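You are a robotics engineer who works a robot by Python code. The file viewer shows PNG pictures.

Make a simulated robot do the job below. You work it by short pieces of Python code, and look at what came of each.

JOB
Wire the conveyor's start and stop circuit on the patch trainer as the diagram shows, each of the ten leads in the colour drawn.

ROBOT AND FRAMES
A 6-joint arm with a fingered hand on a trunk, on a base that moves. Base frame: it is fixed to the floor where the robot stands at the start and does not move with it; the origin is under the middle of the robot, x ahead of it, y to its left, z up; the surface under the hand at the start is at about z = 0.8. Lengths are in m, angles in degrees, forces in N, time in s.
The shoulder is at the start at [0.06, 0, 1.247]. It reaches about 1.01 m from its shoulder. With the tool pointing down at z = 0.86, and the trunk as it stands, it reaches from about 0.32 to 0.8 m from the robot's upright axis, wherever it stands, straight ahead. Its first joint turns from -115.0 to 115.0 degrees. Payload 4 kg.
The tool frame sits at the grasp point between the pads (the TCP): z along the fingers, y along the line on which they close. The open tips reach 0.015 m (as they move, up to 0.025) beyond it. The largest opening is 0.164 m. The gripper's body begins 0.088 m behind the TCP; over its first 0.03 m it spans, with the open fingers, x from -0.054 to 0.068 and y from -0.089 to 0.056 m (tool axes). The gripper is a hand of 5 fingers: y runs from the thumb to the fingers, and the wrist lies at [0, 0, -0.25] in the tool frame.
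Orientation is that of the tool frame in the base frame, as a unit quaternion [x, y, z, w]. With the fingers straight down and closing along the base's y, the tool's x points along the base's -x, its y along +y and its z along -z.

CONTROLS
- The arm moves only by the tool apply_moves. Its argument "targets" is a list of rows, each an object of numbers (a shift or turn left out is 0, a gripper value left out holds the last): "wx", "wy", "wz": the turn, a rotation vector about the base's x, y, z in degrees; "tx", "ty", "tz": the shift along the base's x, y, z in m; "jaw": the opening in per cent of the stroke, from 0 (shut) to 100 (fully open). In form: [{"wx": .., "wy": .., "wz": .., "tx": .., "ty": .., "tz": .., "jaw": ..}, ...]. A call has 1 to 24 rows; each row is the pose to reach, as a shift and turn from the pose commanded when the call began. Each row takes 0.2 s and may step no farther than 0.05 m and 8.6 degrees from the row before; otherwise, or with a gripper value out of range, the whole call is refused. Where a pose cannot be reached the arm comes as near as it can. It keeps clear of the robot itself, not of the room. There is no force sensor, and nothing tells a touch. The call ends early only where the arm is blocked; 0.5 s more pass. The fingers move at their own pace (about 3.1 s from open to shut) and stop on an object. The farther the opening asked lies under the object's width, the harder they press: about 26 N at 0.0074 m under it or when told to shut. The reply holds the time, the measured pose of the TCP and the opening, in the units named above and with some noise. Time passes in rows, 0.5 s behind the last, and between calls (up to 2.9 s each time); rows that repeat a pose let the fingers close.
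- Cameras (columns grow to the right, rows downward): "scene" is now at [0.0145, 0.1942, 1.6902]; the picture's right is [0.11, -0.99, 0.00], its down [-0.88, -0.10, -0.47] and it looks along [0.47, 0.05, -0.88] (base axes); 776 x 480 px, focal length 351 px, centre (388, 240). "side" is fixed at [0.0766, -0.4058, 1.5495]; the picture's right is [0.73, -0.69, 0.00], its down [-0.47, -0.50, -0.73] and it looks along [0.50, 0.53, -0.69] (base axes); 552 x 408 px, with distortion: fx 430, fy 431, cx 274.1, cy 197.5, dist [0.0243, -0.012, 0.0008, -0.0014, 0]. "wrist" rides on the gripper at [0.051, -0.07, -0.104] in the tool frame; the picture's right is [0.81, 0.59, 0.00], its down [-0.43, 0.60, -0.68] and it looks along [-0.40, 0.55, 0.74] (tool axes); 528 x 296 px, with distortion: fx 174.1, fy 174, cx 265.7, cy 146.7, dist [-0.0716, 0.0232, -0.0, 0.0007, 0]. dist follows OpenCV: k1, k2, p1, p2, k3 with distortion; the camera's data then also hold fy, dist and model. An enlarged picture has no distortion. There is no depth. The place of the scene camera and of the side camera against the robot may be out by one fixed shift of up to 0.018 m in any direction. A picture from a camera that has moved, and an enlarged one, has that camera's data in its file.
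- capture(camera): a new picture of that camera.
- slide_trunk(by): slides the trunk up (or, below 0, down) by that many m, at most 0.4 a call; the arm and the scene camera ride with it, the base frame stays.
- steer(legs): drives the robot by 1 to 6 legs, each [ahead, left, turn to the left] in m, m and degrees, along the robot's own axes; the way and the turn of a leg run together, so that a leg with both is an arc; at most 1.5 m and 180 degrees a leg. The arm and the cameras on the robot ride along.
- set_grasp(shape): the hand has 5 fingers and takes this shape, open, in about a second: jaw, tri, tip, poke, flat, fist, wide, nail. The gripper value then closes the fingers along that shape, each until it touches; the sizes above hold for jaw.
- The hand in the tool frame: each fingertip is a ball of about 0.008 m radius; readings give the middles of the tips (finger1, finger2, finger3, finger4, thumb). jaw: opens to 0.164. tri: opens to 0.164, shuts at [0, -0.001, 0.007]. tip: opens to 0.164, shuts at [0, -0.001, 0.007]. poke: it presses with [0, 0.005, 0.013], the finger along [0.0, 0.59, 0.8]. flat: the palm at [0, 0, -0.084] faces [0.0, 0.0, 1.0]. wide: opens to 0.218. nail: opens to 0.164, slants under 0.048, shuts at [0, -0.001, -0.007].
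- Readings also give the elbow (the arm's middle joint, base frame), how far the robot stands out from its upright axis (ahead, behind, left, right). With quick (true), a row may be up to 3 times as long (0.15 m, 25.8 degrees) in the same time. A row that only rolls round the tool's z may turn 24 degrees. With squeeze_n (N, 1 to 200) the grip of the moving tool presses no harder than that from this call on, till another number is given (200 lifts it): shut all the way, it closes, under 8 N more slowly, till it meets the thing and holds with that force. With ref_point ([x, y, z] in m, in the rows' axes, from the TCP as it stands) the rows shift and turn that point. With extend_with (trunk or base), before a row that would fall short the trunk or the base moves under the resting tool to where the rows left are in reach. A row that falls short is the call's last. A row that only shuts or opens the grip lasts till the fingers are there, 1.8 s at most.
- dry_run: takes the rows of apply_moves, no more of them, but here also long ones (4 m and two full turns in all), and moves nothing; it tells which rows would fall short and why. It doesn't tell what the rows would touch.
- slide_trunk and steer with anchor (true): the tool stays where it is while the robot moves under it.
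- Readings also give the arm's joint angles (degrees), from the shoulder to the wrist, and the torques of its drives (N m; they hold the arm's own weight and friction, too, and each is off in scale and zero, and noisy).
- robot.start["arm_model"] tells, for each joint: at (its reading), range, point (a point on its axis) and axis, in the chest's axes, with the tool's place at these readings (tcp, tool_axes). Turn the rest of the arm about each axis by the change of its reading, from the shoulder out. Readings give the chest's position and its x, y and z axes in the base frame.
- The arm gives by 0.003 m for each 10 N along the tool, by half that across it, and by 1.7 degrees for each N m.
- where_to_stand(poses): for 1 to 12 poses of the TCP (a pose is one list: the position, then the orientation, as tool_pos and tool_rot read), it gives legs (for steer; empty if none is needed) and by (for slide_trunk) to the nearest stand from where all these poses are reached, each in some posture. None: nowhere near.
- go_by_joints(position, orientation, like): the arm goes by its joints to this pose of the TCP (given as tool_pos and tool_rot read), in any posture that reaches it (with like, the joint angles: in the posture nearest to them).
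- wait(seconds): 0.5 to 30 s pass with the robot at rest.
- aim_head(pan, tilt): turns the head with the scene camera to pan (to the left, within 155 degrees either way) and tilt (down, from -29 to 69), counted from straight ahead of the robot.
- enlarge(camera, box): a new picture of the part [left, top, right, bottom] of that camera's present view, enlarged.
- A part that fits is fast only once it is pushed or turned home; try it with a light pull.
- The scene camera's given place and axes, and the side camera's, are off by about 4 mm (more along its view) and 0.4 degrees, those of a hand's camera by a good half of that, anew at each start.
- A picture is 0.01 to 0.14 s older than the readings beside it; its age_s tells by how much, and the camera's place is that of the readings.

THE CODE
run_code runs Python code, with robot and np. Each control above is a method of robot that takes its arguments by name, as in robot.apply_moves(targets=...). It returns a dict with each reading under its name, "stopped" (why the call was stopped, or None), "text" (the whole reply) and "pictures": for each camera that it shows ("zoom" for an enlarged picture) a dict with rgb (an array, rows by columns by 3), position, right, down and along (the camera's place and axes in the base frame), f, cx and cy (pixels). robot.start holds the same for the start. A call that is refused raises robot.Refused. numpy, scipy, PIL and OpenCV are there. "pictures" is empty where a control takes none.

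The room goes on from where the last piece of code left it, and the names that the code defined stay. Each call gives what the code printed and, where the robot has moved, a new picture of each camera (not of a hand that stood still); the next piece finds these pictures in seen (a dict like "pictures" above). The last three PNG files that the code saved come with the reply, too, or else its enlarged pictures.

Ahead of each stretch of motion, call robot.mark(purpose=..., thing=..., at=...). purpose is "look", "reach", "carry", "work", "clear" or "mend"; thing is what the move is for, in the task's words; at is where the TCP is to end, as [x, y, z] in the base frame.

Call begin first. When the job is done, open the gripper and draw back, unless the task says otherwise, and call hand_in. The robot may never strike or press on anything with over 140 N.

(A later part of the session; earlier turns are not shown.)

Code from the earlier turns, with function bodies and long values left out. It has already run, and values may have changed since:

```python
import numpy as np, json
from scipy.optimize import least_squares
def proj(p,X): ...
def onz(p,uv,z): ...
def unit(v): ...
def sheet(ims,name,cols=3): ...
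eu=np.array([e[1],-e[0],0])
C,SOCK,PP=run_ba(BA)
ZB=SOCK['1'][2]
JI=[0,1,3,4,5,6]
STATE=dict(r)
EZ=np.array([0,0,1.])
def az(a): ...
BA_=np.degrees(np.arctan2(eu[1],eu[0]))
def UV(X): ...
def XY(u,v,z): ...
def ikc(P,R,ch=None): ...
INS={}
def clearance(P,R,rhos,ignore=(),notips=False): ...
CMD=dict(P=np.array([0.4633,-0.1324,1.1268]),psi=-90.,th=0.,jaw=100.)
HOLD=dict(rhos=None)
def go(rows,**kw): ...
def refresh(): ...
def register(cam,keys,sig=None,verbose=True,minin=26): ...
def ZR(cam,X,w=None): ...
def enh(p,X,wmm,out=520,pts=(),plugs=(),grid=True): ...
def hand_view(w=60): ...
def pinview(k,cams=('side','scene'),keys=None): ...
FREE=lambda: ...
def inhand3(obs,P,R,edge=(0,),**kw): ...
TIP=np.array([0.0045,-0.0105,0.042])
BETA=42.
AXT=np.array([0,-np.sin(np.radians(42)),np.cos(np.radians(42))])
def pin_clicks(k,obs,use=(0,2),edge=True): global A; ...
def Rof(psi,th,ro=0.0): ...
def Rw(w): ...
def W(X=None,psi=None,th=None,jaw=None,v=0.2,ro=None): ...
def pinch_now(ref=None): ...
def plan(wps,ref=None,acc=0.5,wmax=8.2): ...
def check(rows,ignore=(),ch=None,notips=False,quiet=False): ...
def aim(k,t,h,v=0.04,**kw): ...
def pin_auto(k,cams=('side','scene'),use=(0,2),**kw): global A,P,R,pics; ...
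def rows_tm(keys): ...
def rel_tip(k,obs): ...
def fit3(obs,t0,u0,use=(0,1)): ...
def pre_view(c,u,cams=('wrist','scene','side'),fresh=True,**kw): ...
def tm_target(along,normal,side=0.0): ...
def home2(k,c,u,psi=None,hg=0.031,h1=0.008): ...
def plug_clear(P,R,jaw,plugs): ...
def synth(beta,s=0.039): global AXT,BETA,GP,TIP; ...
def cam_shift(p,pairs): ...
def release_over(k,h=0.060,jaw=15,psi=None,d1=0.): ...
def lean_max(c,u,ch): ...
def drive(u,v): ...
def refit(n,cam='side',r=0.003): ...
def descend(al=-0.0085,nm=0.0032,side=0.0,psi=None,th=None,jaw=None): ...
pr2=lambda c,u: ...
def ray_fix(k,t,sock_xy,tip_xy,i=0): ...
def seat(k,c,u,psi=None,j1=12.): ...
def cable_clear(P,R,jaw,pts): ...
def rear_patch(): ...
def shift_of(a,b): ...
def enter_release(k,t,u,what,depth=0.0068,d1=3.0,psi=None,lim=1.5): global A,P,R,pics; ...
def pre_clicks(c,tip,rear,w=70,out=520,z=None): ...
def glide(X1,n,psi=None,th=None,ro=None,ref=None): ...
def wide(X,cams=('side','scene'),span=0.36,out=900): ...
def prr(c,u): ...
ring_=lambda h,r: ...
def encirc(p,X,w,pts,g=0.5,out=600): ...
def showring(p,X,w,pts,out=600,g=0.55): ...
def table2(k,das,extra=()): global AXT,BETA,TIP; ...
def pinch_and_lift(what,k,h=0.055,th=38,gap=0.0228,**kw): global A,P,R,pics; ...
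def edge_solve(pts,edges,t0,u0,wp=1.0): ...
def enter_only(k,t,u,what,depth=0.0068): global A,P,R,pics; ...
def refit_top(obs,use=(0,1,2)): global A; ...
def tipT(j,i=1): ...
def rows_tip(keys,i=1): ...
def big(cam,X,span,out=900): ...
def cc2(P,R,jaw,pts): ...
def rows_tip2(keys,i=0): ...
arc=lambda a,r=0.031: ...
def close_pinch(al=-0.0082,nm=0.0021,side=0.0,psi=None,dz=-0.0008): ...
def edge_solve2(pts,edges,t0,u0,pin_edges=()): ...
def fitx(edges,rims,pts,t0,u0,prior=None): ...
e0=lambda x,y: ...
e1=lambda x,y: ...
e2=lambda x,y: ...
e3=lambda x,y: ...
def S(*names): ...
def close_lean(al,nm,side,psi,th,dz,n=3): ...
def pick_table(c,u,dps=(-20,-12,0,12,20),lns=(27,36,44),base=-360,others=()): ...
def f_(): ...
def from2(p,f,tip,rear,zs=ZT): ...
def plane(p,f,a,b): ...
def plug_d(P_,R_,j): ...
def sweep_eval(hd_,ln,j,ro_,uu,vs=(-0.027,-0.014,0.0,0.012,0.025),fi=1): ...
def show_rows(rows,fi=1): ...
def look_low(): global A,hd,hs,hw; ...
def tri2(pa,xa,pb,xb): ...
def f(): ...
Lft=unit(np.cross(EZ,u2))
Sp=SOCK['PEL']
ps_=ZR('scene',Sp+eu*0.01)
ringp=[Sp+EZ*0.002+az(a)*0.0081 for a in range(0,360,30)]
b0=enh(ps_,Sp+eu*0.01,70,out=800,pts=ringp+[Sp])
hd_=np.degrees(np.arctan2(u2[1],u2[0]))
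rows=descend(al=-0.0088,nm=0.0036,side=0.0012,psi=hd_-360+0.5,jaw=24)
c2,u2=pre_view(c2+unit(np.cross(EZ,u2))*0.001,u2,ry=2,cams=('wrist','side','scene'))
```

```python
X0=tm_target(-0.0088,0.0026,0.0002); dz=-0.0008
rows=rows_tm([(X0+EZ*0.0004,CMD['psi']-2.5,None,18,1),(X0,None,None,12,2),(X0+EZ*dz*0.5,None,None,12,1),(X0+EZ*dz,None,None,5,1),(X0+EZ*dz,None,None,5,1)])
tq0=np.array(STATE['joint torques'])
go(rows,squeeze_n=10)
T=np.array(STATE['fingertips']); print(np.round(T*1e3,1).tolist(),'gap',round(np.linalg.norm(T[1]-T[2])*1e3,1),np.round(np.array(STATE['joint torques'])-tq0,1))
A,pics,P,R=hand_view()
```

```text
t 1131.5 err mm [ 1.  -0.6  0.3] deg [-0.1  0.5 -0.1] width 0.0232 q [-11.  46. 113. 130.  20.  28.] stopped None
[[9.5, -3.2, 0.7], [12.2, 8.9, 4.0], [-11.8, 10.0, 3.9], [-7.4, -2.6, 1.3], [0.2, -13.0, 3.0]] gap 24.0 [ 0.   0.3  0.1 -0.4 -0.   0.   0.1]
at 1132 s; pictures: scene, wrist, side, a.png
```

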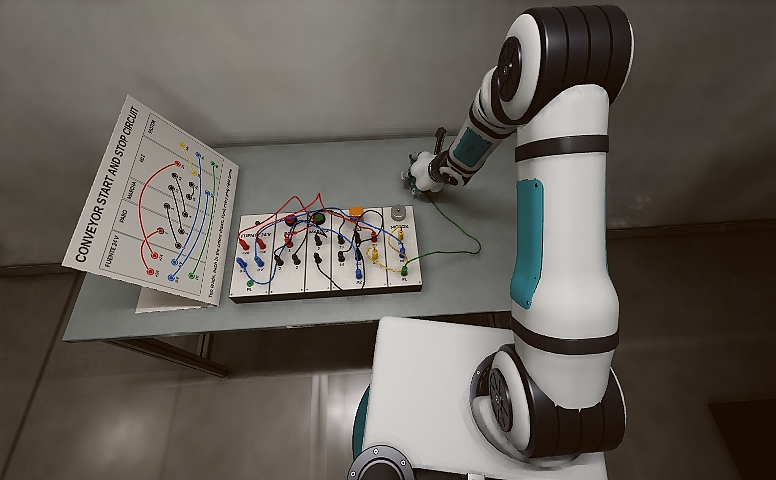

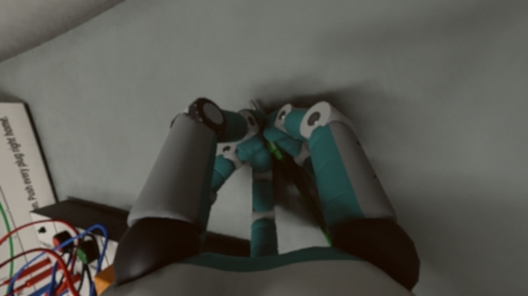

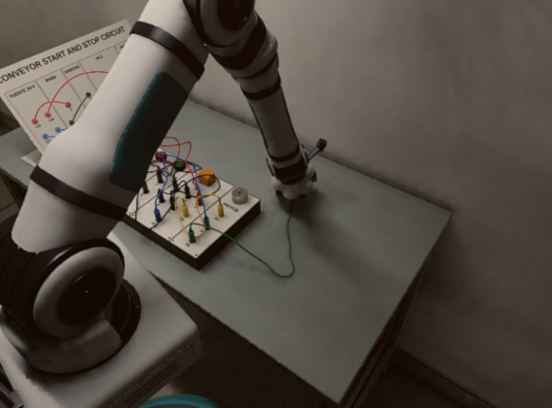

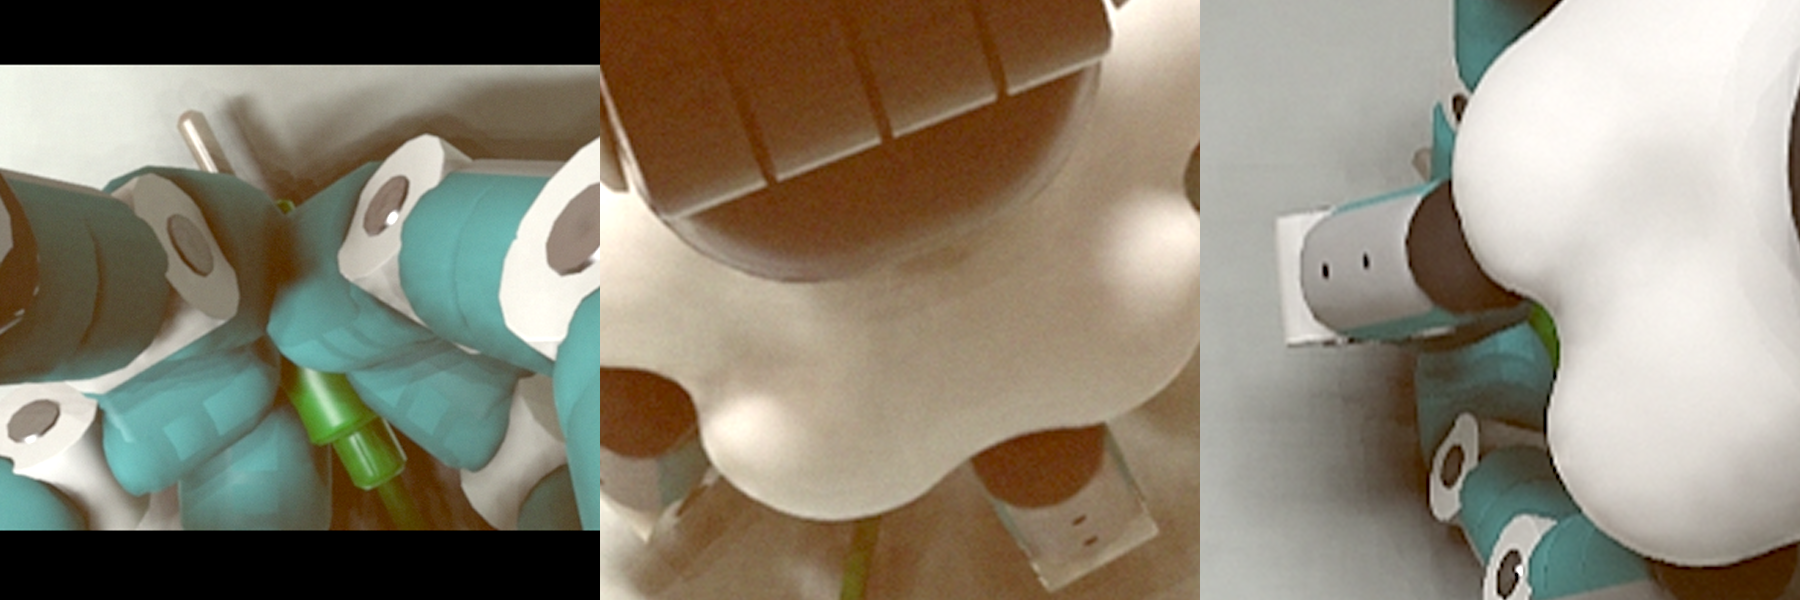

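```python
t,u=inhand3([(0,(189,117),0),(0,(382,476),0.053)],P,R,edge=(),beta=(52,3),sp=(0.040,0.002),ax=(0,0.1))
RE=TIP-AXT*0.053; HOLD['rhos']=np.array(STATE['fingertips'])
print(np.round(TIP*1e3,1),np.round(AXT,3),BETA)
k='PEL'; S_=SOCK[k]
X0=pinch_now(RE); psE=-203.0
wps=[W(X0+EZ*0.03,v=0.06),
     W(XY(0.60,0.02,ZB+0.12),psi=-316,th=28,v=0.15),
     W(XY(0.455,0.03,ZB+0.22),psi=-292,th=8,v=0.17),
     W(XY(0.41,0.19,ZB+0.27),psi=-252,th=-14,v=0.17),
     W(XY(0.39,0.37,ZB+0.20),psi=-214,th=-40,v=0.17),
     W(S_+EZ*(0.053+0.055)-eu*0.004,psi=psE,th=-47.5,v=0.13),
     W(S_+EZ*(0.053+0.020)-eu*0.002,v=0.06)]
rows=plan(wps,ref=RE,wmax=7); check(rows)
PT=SOCK['PER']+EZ*0.037
for w in rows[::2]+rows[-1:]:
    R_=Rw(w); X=w['P']+R_@RE; q=ikc(w['P'],R_)
    print(np.round(UV(X),3),round(w['psi']),round(w['th']),None if q is None else np.round(q[JI]),round(np.linalg.norm(X-PT),3),[(float(a),b,c_) for a,b,c_ in clearance(w['P'],R_,HOLD['rhos'])[:2]])
```

```text
tip [ -0.2 -21.3  28.6] axis [-0.013 -0.784  0.621] beta 51.6 pinch from tip 39.4 off axis 0.2 thumb behind tip 22.4 [ 0.01  0.01 -0.01 -0.01 -0.01 -0.08 -0.03 -0.06 -0.03]
[ -0.2 -21.3  28.6] [-0.013 -0.784  0.621] 51.6139788550404
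35 rows; joints [-88.  -5.  84. -47.  16.  28.] [-11.  53. 130. 130.  75. 138.] jump 20 OK | nearest [(10.8, 'table', 'f3tip', 0), (29.6, 'card', 'cam', 34), (34.6, 'board', 'f5tip', 34)]
[0.67  0.023 0.818] -324 38 [-11.  44. 113. 130.  20.  28.] 0.304 [(10.8, 'table', 'f3tip'), (37.7, 'board', 'f3')]
[0.669 0.023 0.843] -324 38 [-11.  41. 115. 124.  19.  34.] 0.299 [(36.4, 'table', 'f3tip'), (44.6, 'board', 'f3')]
[0.646 0.021 0.895] -321 35 [-11.  31. 119.  95.  16.  61.] 0.276 [(62.7, 'motor', 'f3'), (64.4, 'board', 'f3')]
[0.614 0.02  0.945] -318 30 [-11.  22. 122.  57.  18.  96.] 0.253 [(91.7, 'motor', 'f3'), (104.2, 'board', 'f3')]
[0.569 0.021 0.989] -312 24 [-12.  13. 124.  33.  26. 116.] 0.23 [(114.4, 'motor', 'f3tip'), (135.1, 'board', 'f3tip')]
[0.513 0.023 1.025] -304 17 [-14.   4. 128.  20.  36. 124.] 0.209 [(144.4, 'plug M+', 'f3tip'), (146.2, 'motor', 'f3tip')]
[0.461 0.029 1.058] -294 9 [-19.  -3. 130.  10.  47. 126.] 0.205 [(168.8, 'plug M+', 'f3tip'), (170.4, 'plug M-', 'f3tip')]
[0.438 0.051 1.081] -282 2 [-26.  -5. 127.   2.  56. 127.] 0.214 [(186.1, 'plug M-', 'f3tip'), (187.7, 'plug M+', 'f5tip')]
[0.424 0.103 1.1  ] -270 -4 [-38.  -3. 123.  -4.  62. 130.] 0.225 [(202.2, 'plug 24', 'f5tip'), (202.9, 'plug M-', 'f2tip')]
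[0.414 0.162 1.111] -258 -11 [-50.   2. 117.  -9.  68. 131.] 0.244 [(209.3, 'plug A1b', 'f5tip'), (211.0, 'plug A2', 'f5tip')]
[0.406 0.215 1.11 ] -246 -18 [-60.   8. 112. -15.  72. 132.] 0.263 [(206.2, 'plug 14', 'f5tip'), (210.0, 'plug A2', 'f5tip')]
[0.401 0.266 1.096] -235 -25 [-68.  15. 107. -22.  74. 132.] 0.279 [(190.0, 'plug 4', 'f5tip'), (196.0, 'plug 2R', 'f5tip')]
[0.396 0.319 1.073] -224 -33 [-76.  23. 102. -30.  75. 132.] 0.299 [(165.2, 'plug 2R', 'f5tip'), (170.2, 'plug 2L', 'f5tip')]
[0.39  0.373 1.04 ] -213 -40 [-82.  32.  96. -37.  75. 133.] 0.325 [(124.8, 'card', 'cam'), (133.5, 'plug 2L', 'f5tip')]
[0.383 0.411 1.006] -208 -44 [-85.  40.  91. -42.  75. 134.] 0.344 [(76.1, 'card', 'cam'), (104.3, 'plug 0R', 'f5tip')]
[0.377 0.442 0.966] -204 -47 [-88.  47.  87. -45.  74. 136.] 0.361 [(31.1, 'card', 'cam'), (75.5, 'plug 0L', 'f1tip')]
[0.377 0.446 0.937] -203 -48 [-88.  51.  85. -46.  72. 137.] 0.36 [(31.1, 'card', 'cam'), (51.8, 'plug 0L', 'f2tip')]
[0.378 0.446 0.915] -203 -48 [-88.  53.  84. -47.  71. 138.] 0.357 [(29.6, 'card', 'cam'), (34.6, 'board', 'f5tip')]
[0.378 0.446 0.915] -203 -48 [-88.  53.  84. -47.  71. 138.] 0.357 [(29.6, 'card', 'cam'), (34.6, 'board', 'f5tip')]
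at 1132 s; pictures: none, as the robot has not moved
```

```python
robot.mark(purpose='carry',thing='second plug of the green lead to the left PE socket',at=[float(x) for x in rows[-1]['P']])
rowsK=rows
go(rowsK[:23]); refresh()
T=np.array(STATE['fingertips']); print(np.round(T*1e3,1).tolist(),'gap',round(np.linalg.norm(T[1]-T[2])*1e3,1))
A,pics,P,R=hand_view()
wide(XY(0.42,0.17,ZB+0.08),span=0.55,out=900)
```

```text
t 1137.6 err mm [ 2.2 -0.9 -0. ] deg [-0.2 -0.2 -0.2] width 0.0207 q [-68.  15. 106. -22.  74. 132.] stopped None
[[8.9, -3.6, 1.0], [11.5, 7.9, 6.0], [-11.8, 10.0, 3.9], [-7.4, -2.6, 1.3], [0.3, -12.0, 2.2]] gap 23.5
at 1139 s; pictures: scene, wrist, side, a.png, w.png
```

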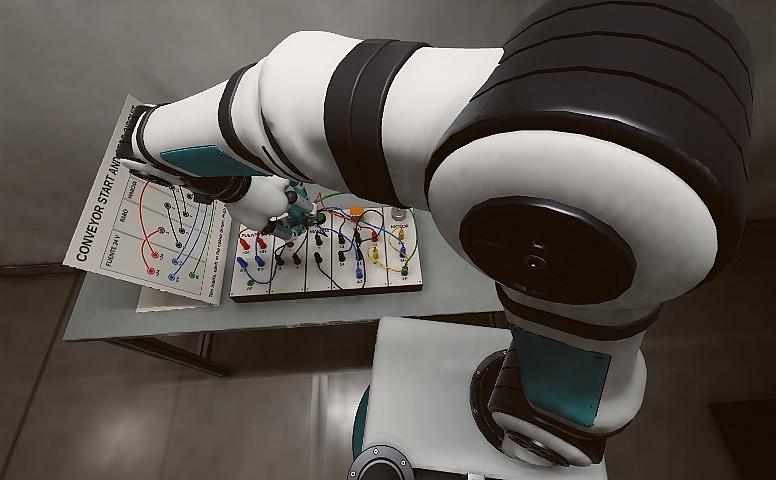

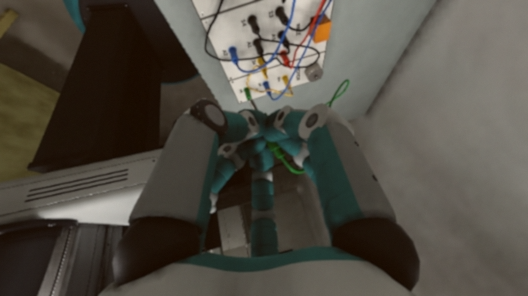

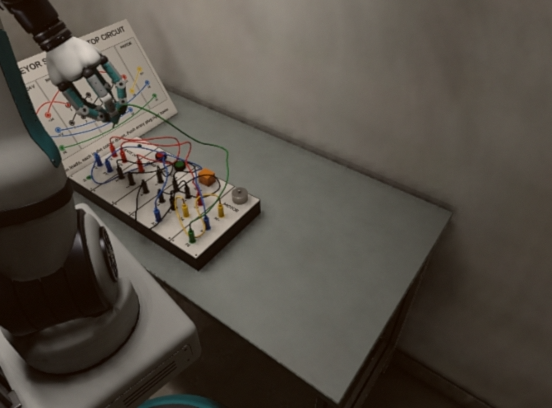

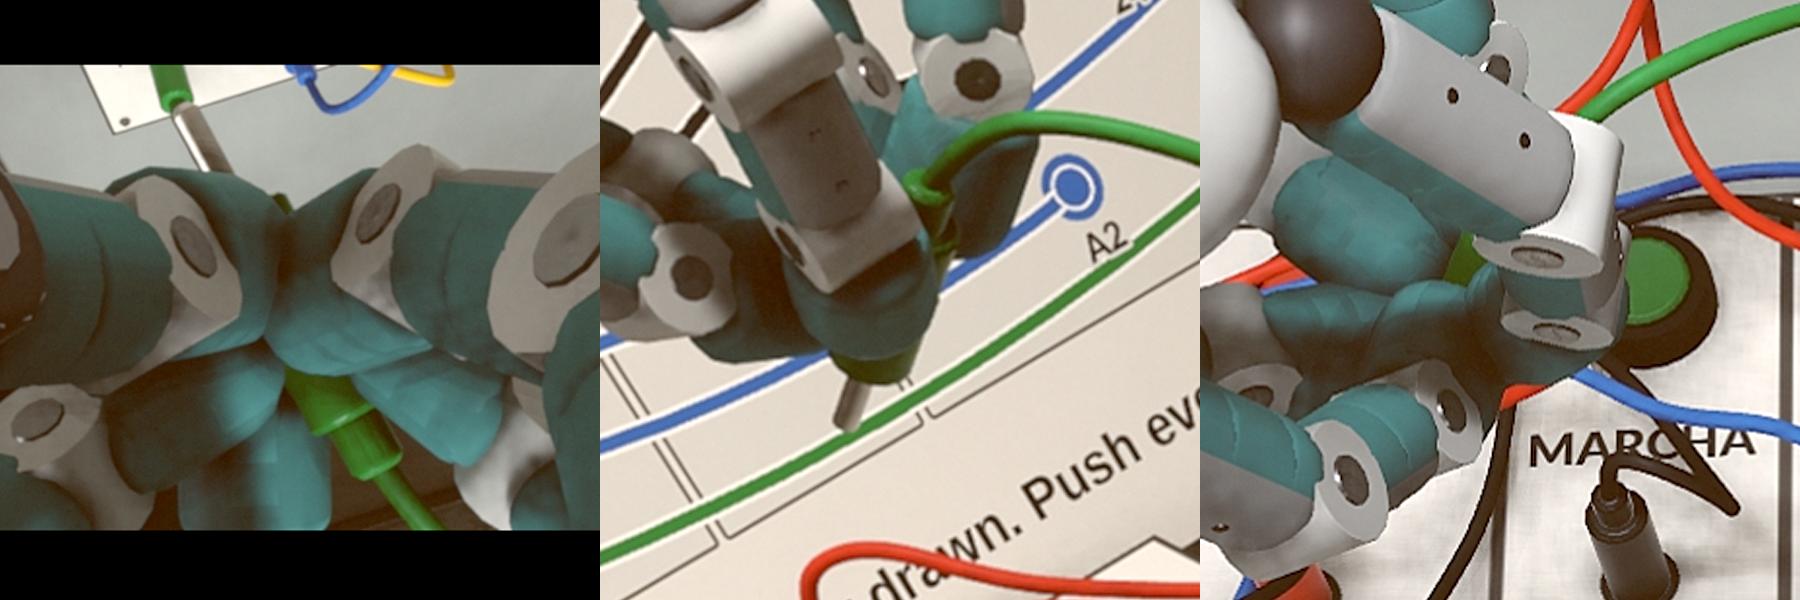

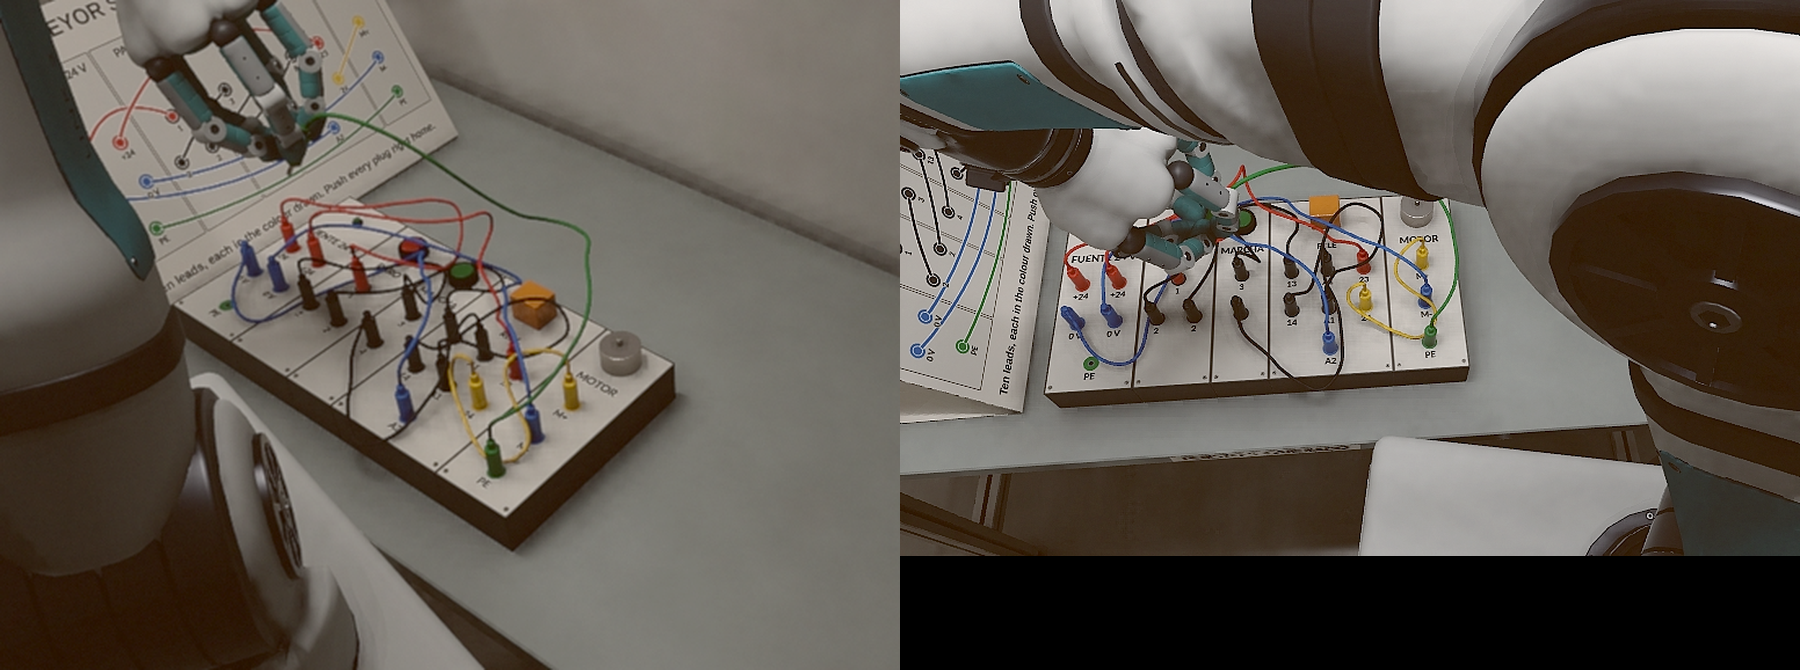

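```python
go(rowsK[23:])
T=np.array(STATE['fingertips']); print(np.round(T*1e3,1).tolist(),'gap',round(np.linalg.norm(T[1]-T[2])*1e3,1))
A,pics,P,R,t,u=pinview(k,keys=FREE(),cams=('side','scene'))
wide(XY(0.42,0.27,ZB+0.05),span=0.58,out=900)
```

```text
t 1144.3 err mm [ 2.8 -1.  -1.1] deg [-0.3 -0.2 -0. ] width 0.0207 q [-88.  53.  85. -47.  71. 138.] stopped None
[[8.9, -3.6, 1.0], [11.5, 7.9, 6.0], [-11.8, 8.1, 4.8], [-7.4, -2.6, 1.3], [0.3, -12.0, 2.2]] gap 23.3
wrist PEL(2.2,-4.9|8.2,48)
 -> [ 0.6  -2.2  -0.58 -0.23 -0.06 -0.05] rms 0.07
true-cmd [1.6 0.4 0.7] tip-socket [-4.    0.72 20.88] axis [-0.0685  0.0122 -0.9976]
at 1146 s; pictures: scene, wrist, side, a.png, w.png
```

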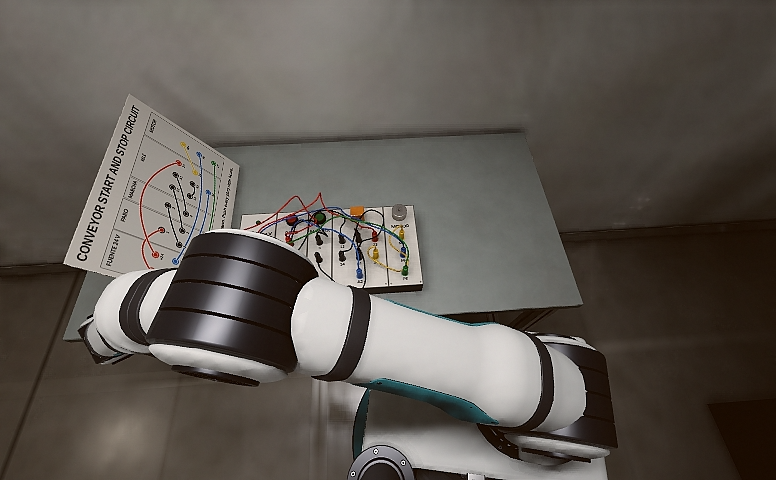

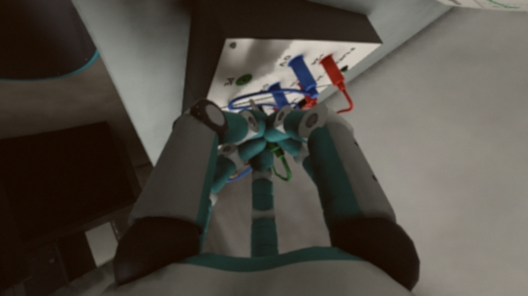

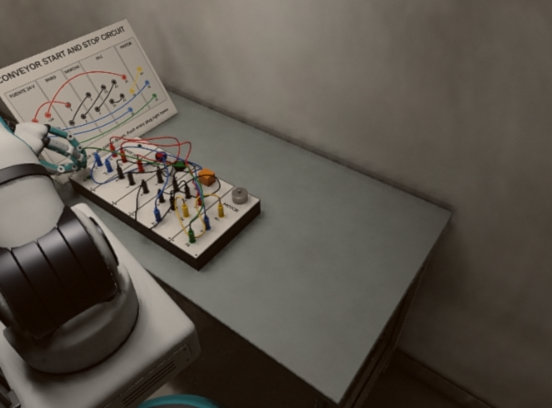

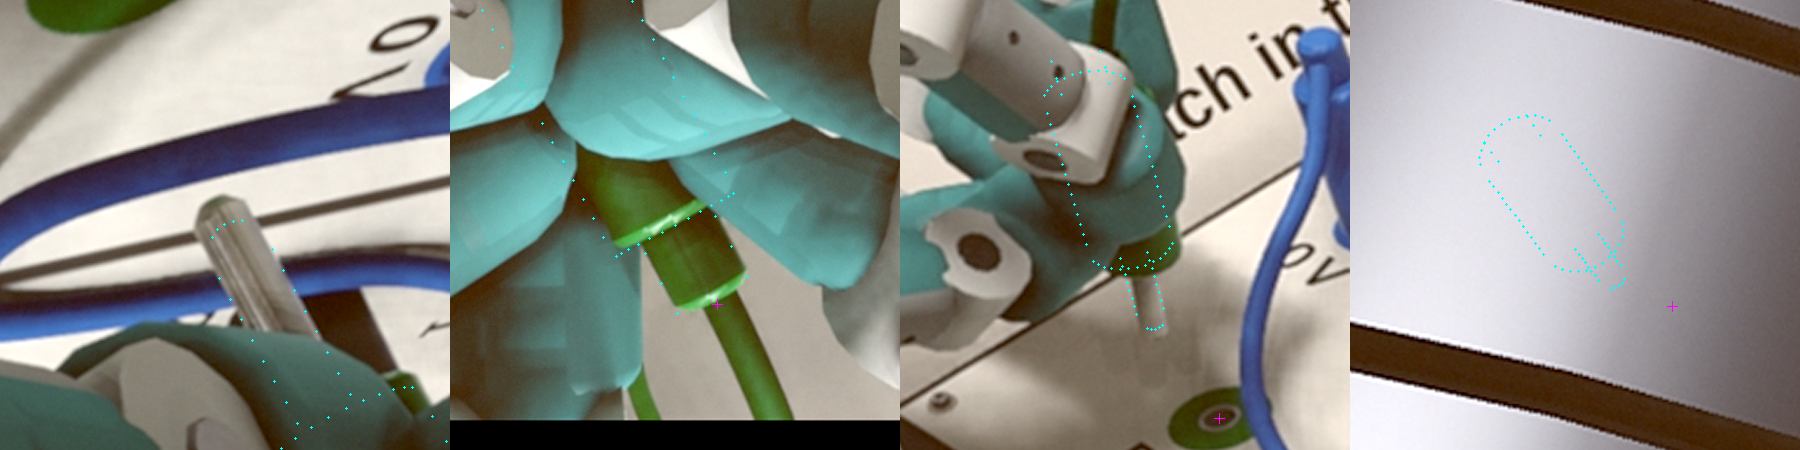

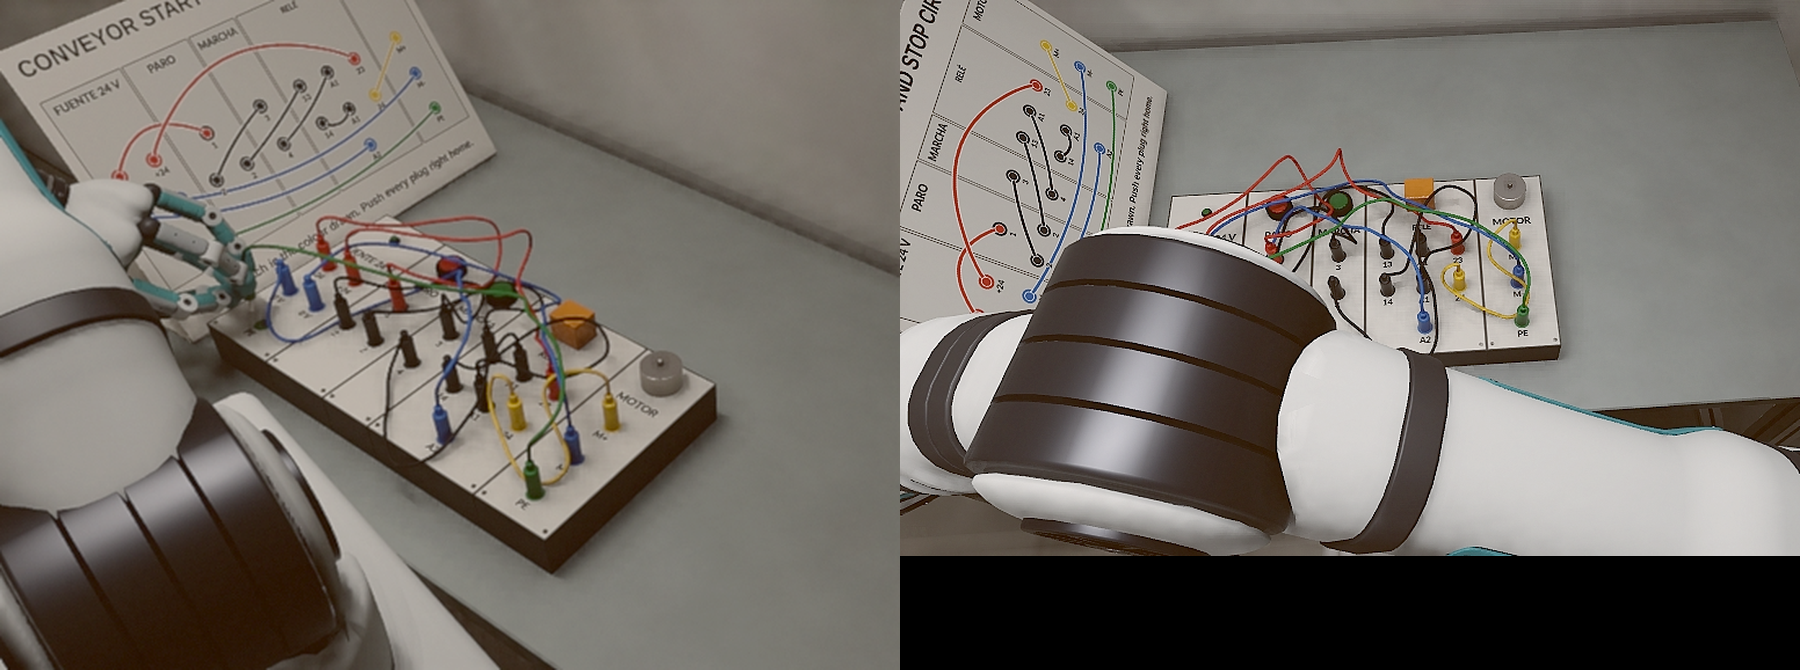

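```python
t,u=pin_clicks(k,[(0,(219,205),0),(1,(711-450,297),0.053),(2,(1156-900,330),0)],use=(0,1,2))
pw=ZR('wrist',S_+EZ*0.008+eu*0.008,110); pd=ZR('side',S_+EZ*0.008+eu*0.008)
bw=enh(pw,S_+EZ*0.008+eu*0.008,70,out=900,pts=[S_]); bd=enh(pd,S_+EZ*0.008+eu*0.008,70,out=900,pts=[S_])
sheet([bw[0],bd[0]],'b.png')
```

```text
tip [  0.2 -22.2  29.2] axis [-0.01  -0.77   0.638] beta 50.3 pinch from tip 38.4 off axis -1.0 thumb behind tip 25.1 [ 0.18  0.16 -0.09 -0.13 -0.08  0.11 -0.13 -0.14 -0.01 -0.08 -0.03]
tip-socket [-3.99  1.14 19.81] [-0.047  0.007 -0.999]
tip [ -0.3 -22.5  29.7] axis [-0.019 -0.774  0.633] beta 50.7 pinch from tip 39.0 off axis -0.5 thumb behind tip 25.6 ([26, 22, 45], 0.145)
tip-socket [-3.99  0.68 19.22] axis [-0.057  0.    -0.998]
at 1148 s; pictures: a.png, b.png
```

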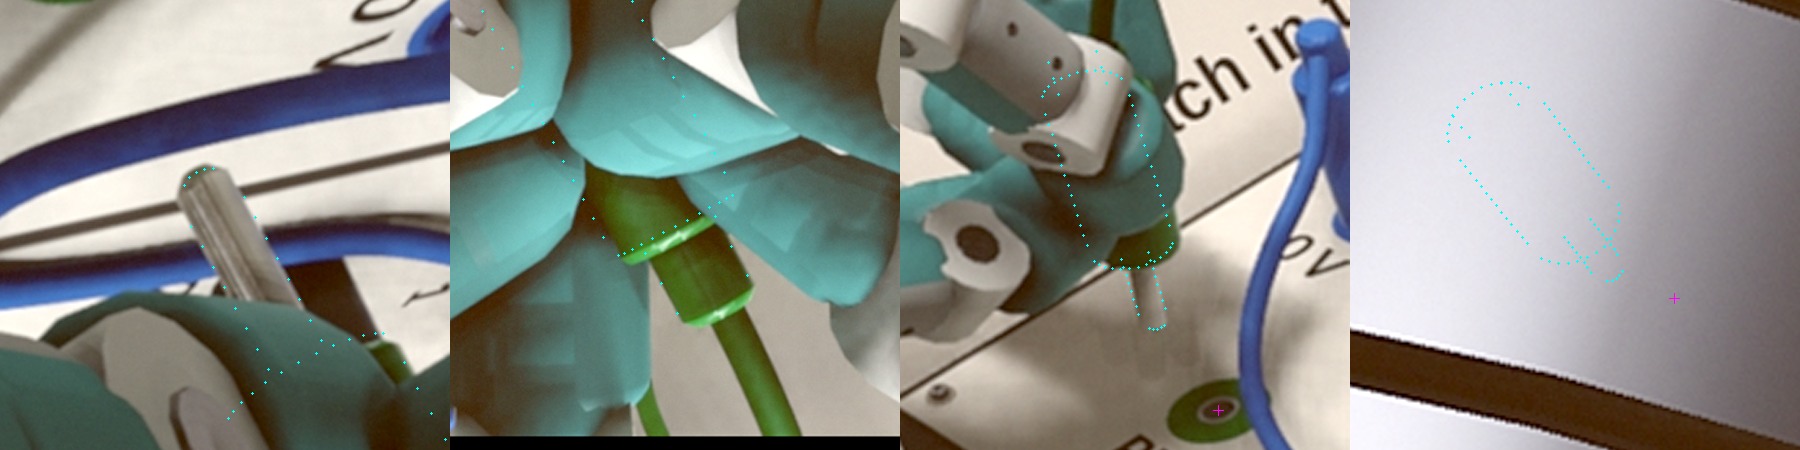

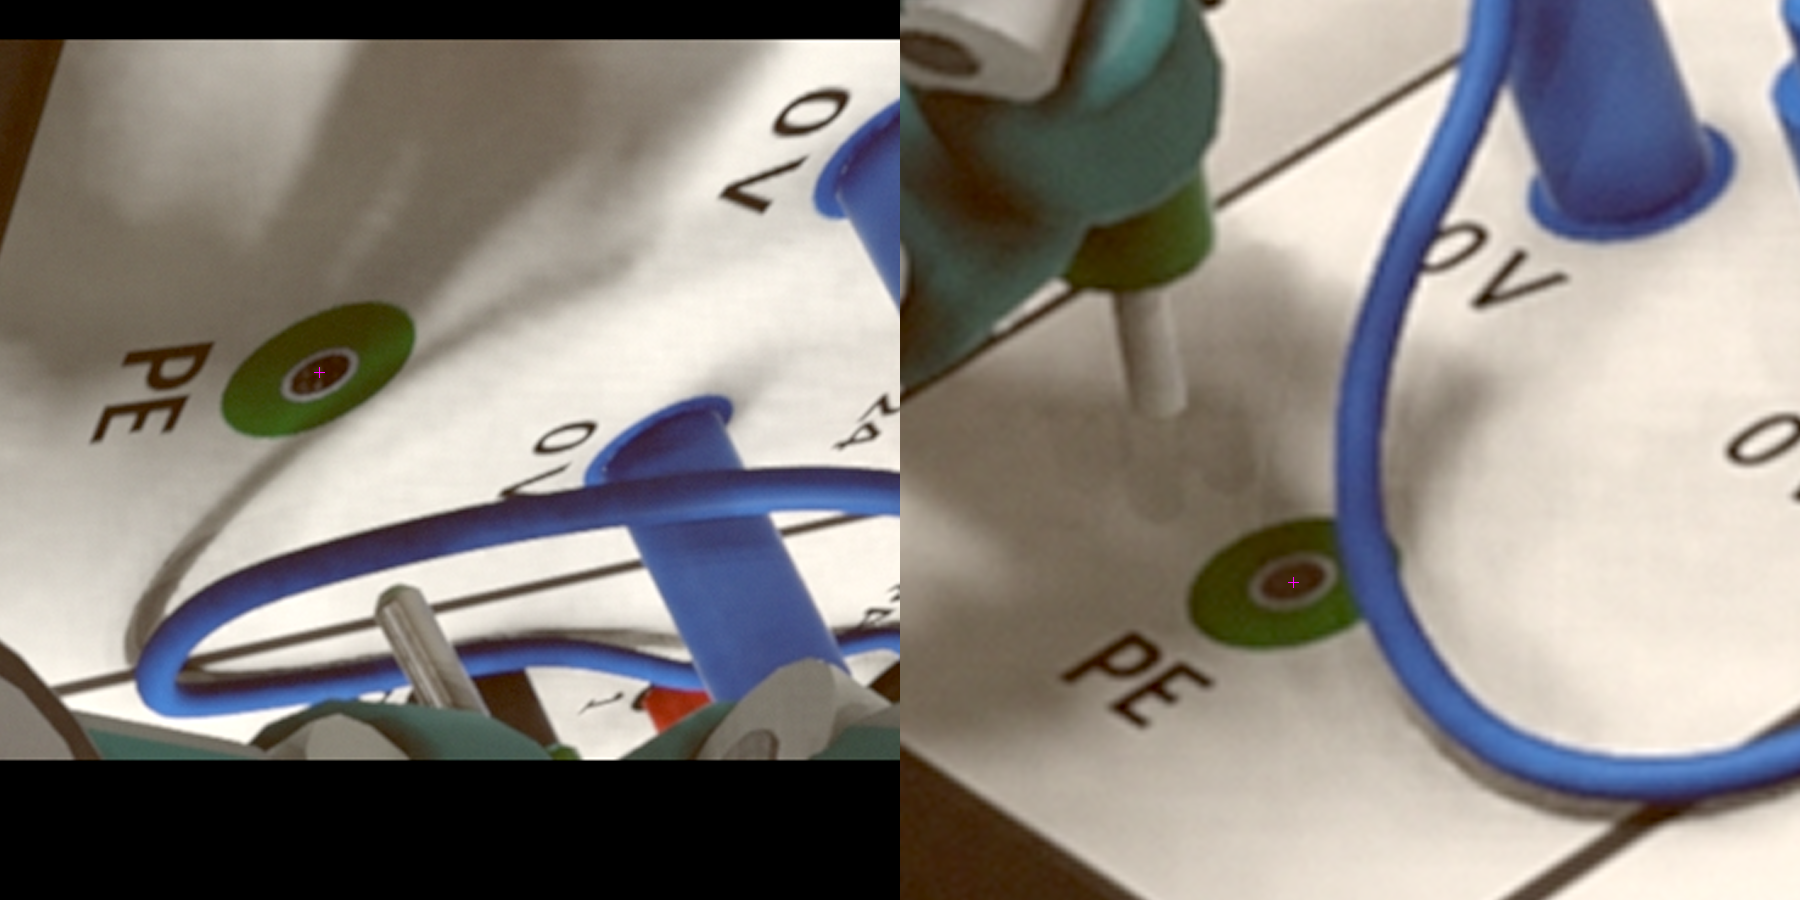

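```python
wp=np.array([(895,492),(780,487),(660,500),(600,508),(540,517),(480,528),(420,540),(360,555),(300,572),(220,605),(165,655)],float)
sp=np.array([(600,0),(590,60),(545,170),(490,280),(462,380),(458,480),(475,580),(520,680),(590,745),(700,778),(800,775)],float)
from scipy.interpolate import splprep,splev
tck,_=splprep(sp.T,s=0); SP=np.array([bd[1](x) for x in np.array(splev(np.linspace(0,1,400),tck)).T])
bl=[]
for x in wp:
    hs_=np.arange(0.001,0.06,0.0002); Xs=np.array([onz(pw,bw[1](x),ZB+h) for h in hs_]); q=proj(pd,Xs)
    d=np.linalg.norm(q[:,None]-SP[None],axis=2).min(1); i=np.argmin(d); bl.append(Xs[i]); 
    print(np.round(UV(Xs[i]-S_)*1e3,1),round(float(np.linalg.norm((Xs[i]-S_)[:2])*1e3),1),round(d[i],2), np.round((proj(ps_,Xs[i])[0]-b0[1]((0,0)))/(b0[1]((1,0))-b0[1]((0,0)))[0]))
bl=np.array(bl)
```

```text
[36.6 12.4 24.8] 38.7 0.13 [192.  15.]
[29.   9.  20.8] 30.3 0.69 [237. 112.]
[20.5  5.1 18. ] 21.2 0.16 [282. 212.]
[16.5  2.9 16.6] 16.8 0.24 [308. 259.]
[12.6  0.6 15.2] 12.6 0.17 [336. 306.]
[ 9.2 -2.5 13.6] 9.5 0.41 [374. 347.]
[ 5.8 -5.7 12. ] 8.1 0.12 [413. 389.]
[ 2.5 -9.4 10.4] 9.7 0.6 [459. 428.]
[ -0.2 -14.3   8.4] 14.3 0.39 [520. 463.]
[ -3.8 -22.1   6. ] 22.4 0.33 [617. 506.]
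[ -1.3 -39.5   1.2] 39.5 0.02 [840. 486.]
at 1148 s; pictures: none, as the robot has not moved
```

```python
def axis_for(th,ro): 
    return Rof(CMD['psi'],th,ro)@Rw(CMD).T@u
s=least_squares(lambda x:axis_for(*x)[:2],[-50,0]); print(s.x)
rows=aim(k,t,0.003,th=float(s.x[0]),ro=float(s.x[1]),v=0.03); check(rows)
for w in rows: print(cc2(w['P'],Rw(w),8,bl))
go(rows)
t,u=pin_auto(k,cams=('side',),use=(0,1,2))
```

```text
[-50.4947  -1.2489]
3 rows; joints [-89.  54.  84. -50.  71. 140.] [-88.  56.  85. -48.  72. 142.] jump 2 OK | nearest [(17.1, 'board', 'f5', 2), (28.8, 'card', 'cam', 2), (31.1, 'plug 0L', 'f2tip', 2)]
(23.3, 'f5tip')
(19.1, 'f5tip')
(15.1, 'f1tip')
t 1151.4 err mm [ 0.3 -0.6 -1.2] deg [-0.1  0.1 -0.1] width 0.0207 q [-89.  56.  84. -49.  72. 142.] stopped None
wrist PEL(3.2,-5.0|8.3,44)
 -> [ 0.25 -1.85 -0.41 -0.18 -0.02 -0.02] rms 0.06
true-cmd [ 0.8 -0.1 -0.3] tip-socket [-0.92 -0.39  1.97] axis [-0.0027  0.0032 -1.    ]
tip [ -0.  -22.8  29.7] axis [-0.019 -0.782  0.623] beta 51.5 pinch from tip 39.2 off axis -0.2 thumb behind tip 25.6 ([25, 24, 48], 0.147)
tip-socket [-0.98 -0.11  1.76] axis [-0.015  0.008 -1.   ]
at 1152 s; pictures: scene, wrist, side, a.png
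```

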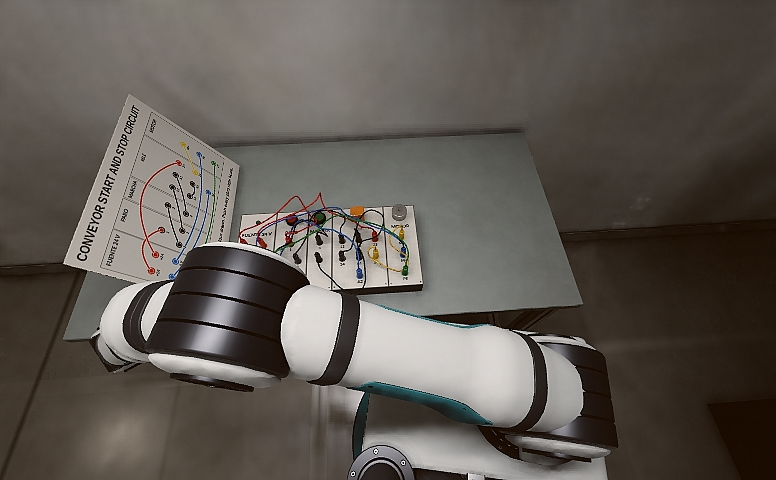

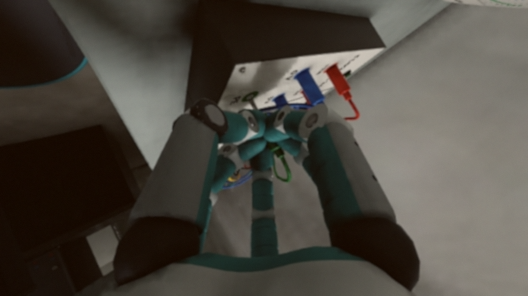

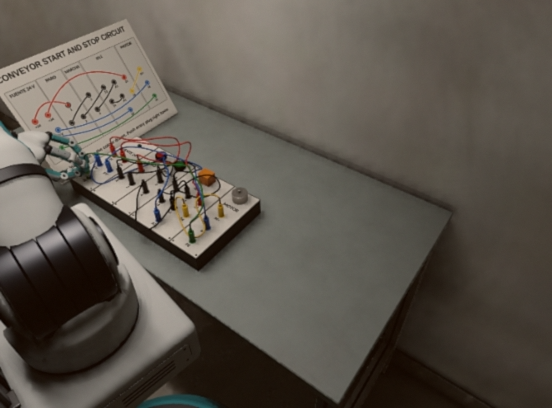

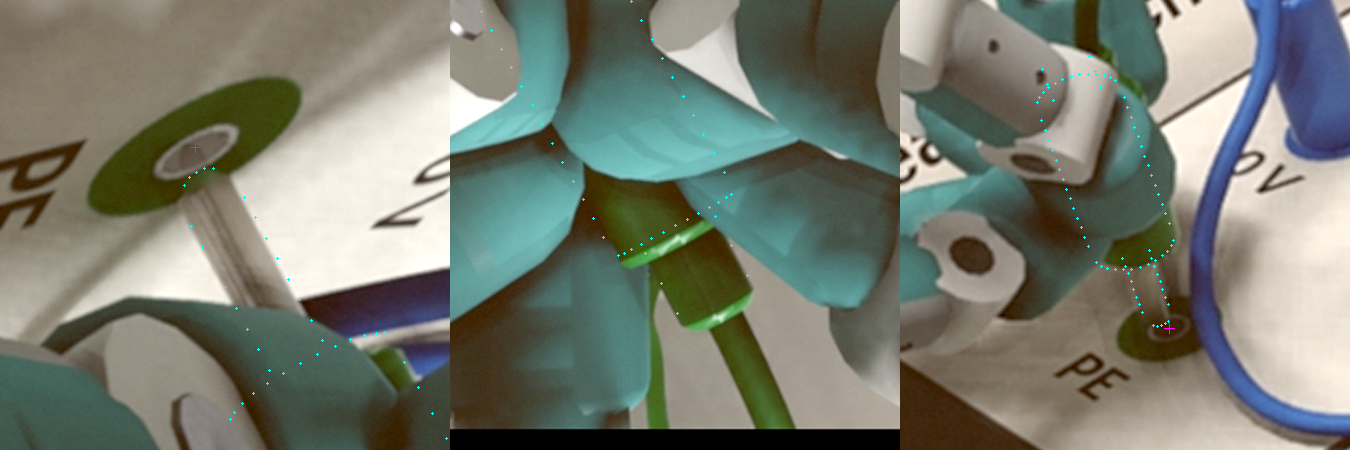

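```python
A=[enh(pics[0],S_+EZ*0.003,20,out=700),A[1],enh(pics[2],S_+EZ*0.004,24,out=700)]
sheet([A[0][0],A[2][0]],'b.png')
```

```text
at 1152 s; pictures: b.png
```

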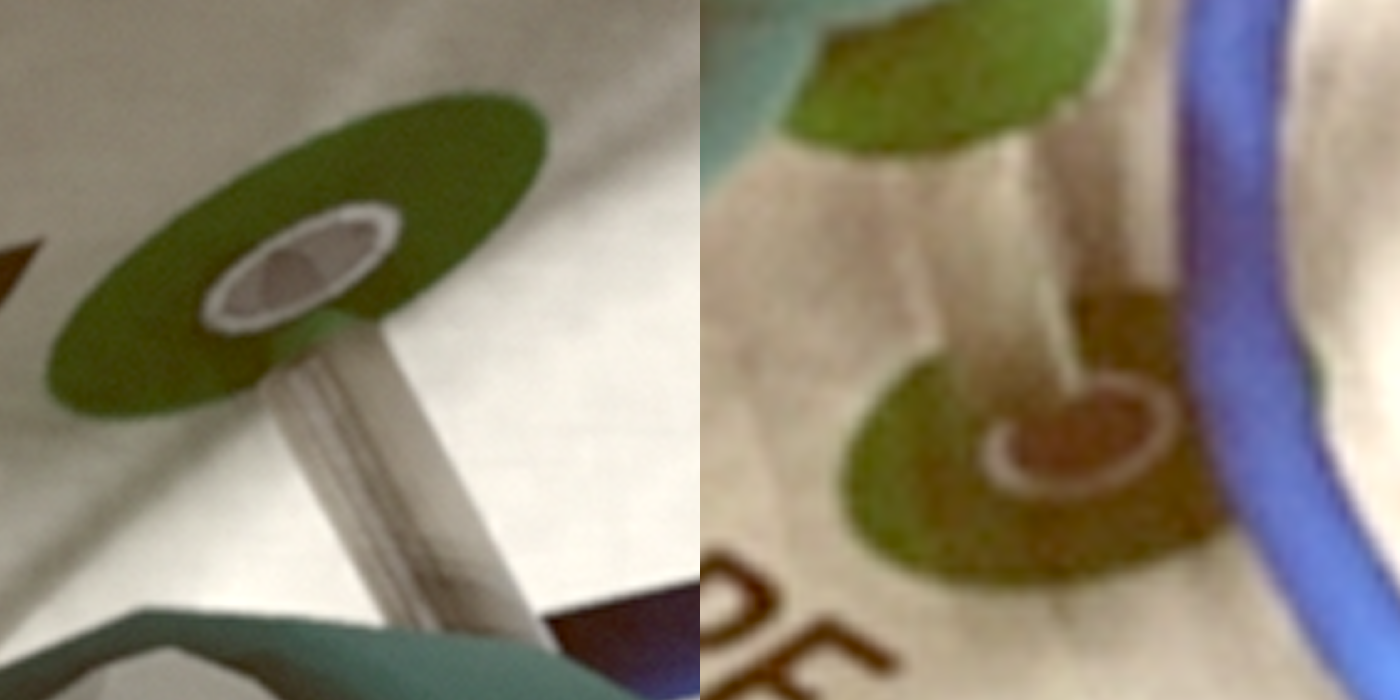

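```python
t2=rel_tip(k,[(0,(301,268),(308,324)),(2,(377,435),(321,412))])
tm_=(t2*0.65+t*0.35); print(np.round((tm_-S_)*1e3,2))
print(enter_only(k,tm_,u,'second plug of the green lead',depth=0.0072))
T=np.array(STATE['fingertips']); print(np.round(T*1e3,1).tolist(),'gap',round(np.linalg.norm(T[1]-T[2])*1e3,1))
```

```text
tip-socket [-1.3   0.29  1.82] [-0.14 -0.04  0.04 -0.15]
[-1.18  0.15  1.8 ]
4 rows; joints [-88.  56.  84. -50.  71. 142.] [-88.  57.  84. -50.  71. 143.] jump 1 OK | nearest [(8.1, 'board', 'f5', 3), (27.7, 'card', 'cam', 0), (28.1, 'plug 0L', 'f2tip', 3)]
t 1155.2 err mm [ 0.5 -0.6 -0.6] deg [-0.  -0.  -0.2] width 0.0207 q [-88.  56.  84. -50.  72. 142.] stopped None
plug shift in the fingers (mm) [0.3 0.3] 0.88
Traceback (most recent call last):
  File "code522", line 4, in <module>
    print(enter_only(k,tm_,u,'second plug of the green lead',depth=0.0072))
          ~~~~~~~~~~^^^^^^^^^^^^^^^^^^^^^^^^^^^^^^^^^^^^^^^^^^^^^^^^^^^^^^
  File "code319", line 7, in enter_only
    b=rear_patch(); s,v=shift_of(a,b); print('plug shift in the fingers (mm)',s,round(v,2)); tips()
                                                                                             ~~~~^^
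TypeError: 'numpy.ndarray' object is not callable
at 1155 s; pictures: scene, wrist, side, 4371_zoom.png, 4376_zoom.png
```

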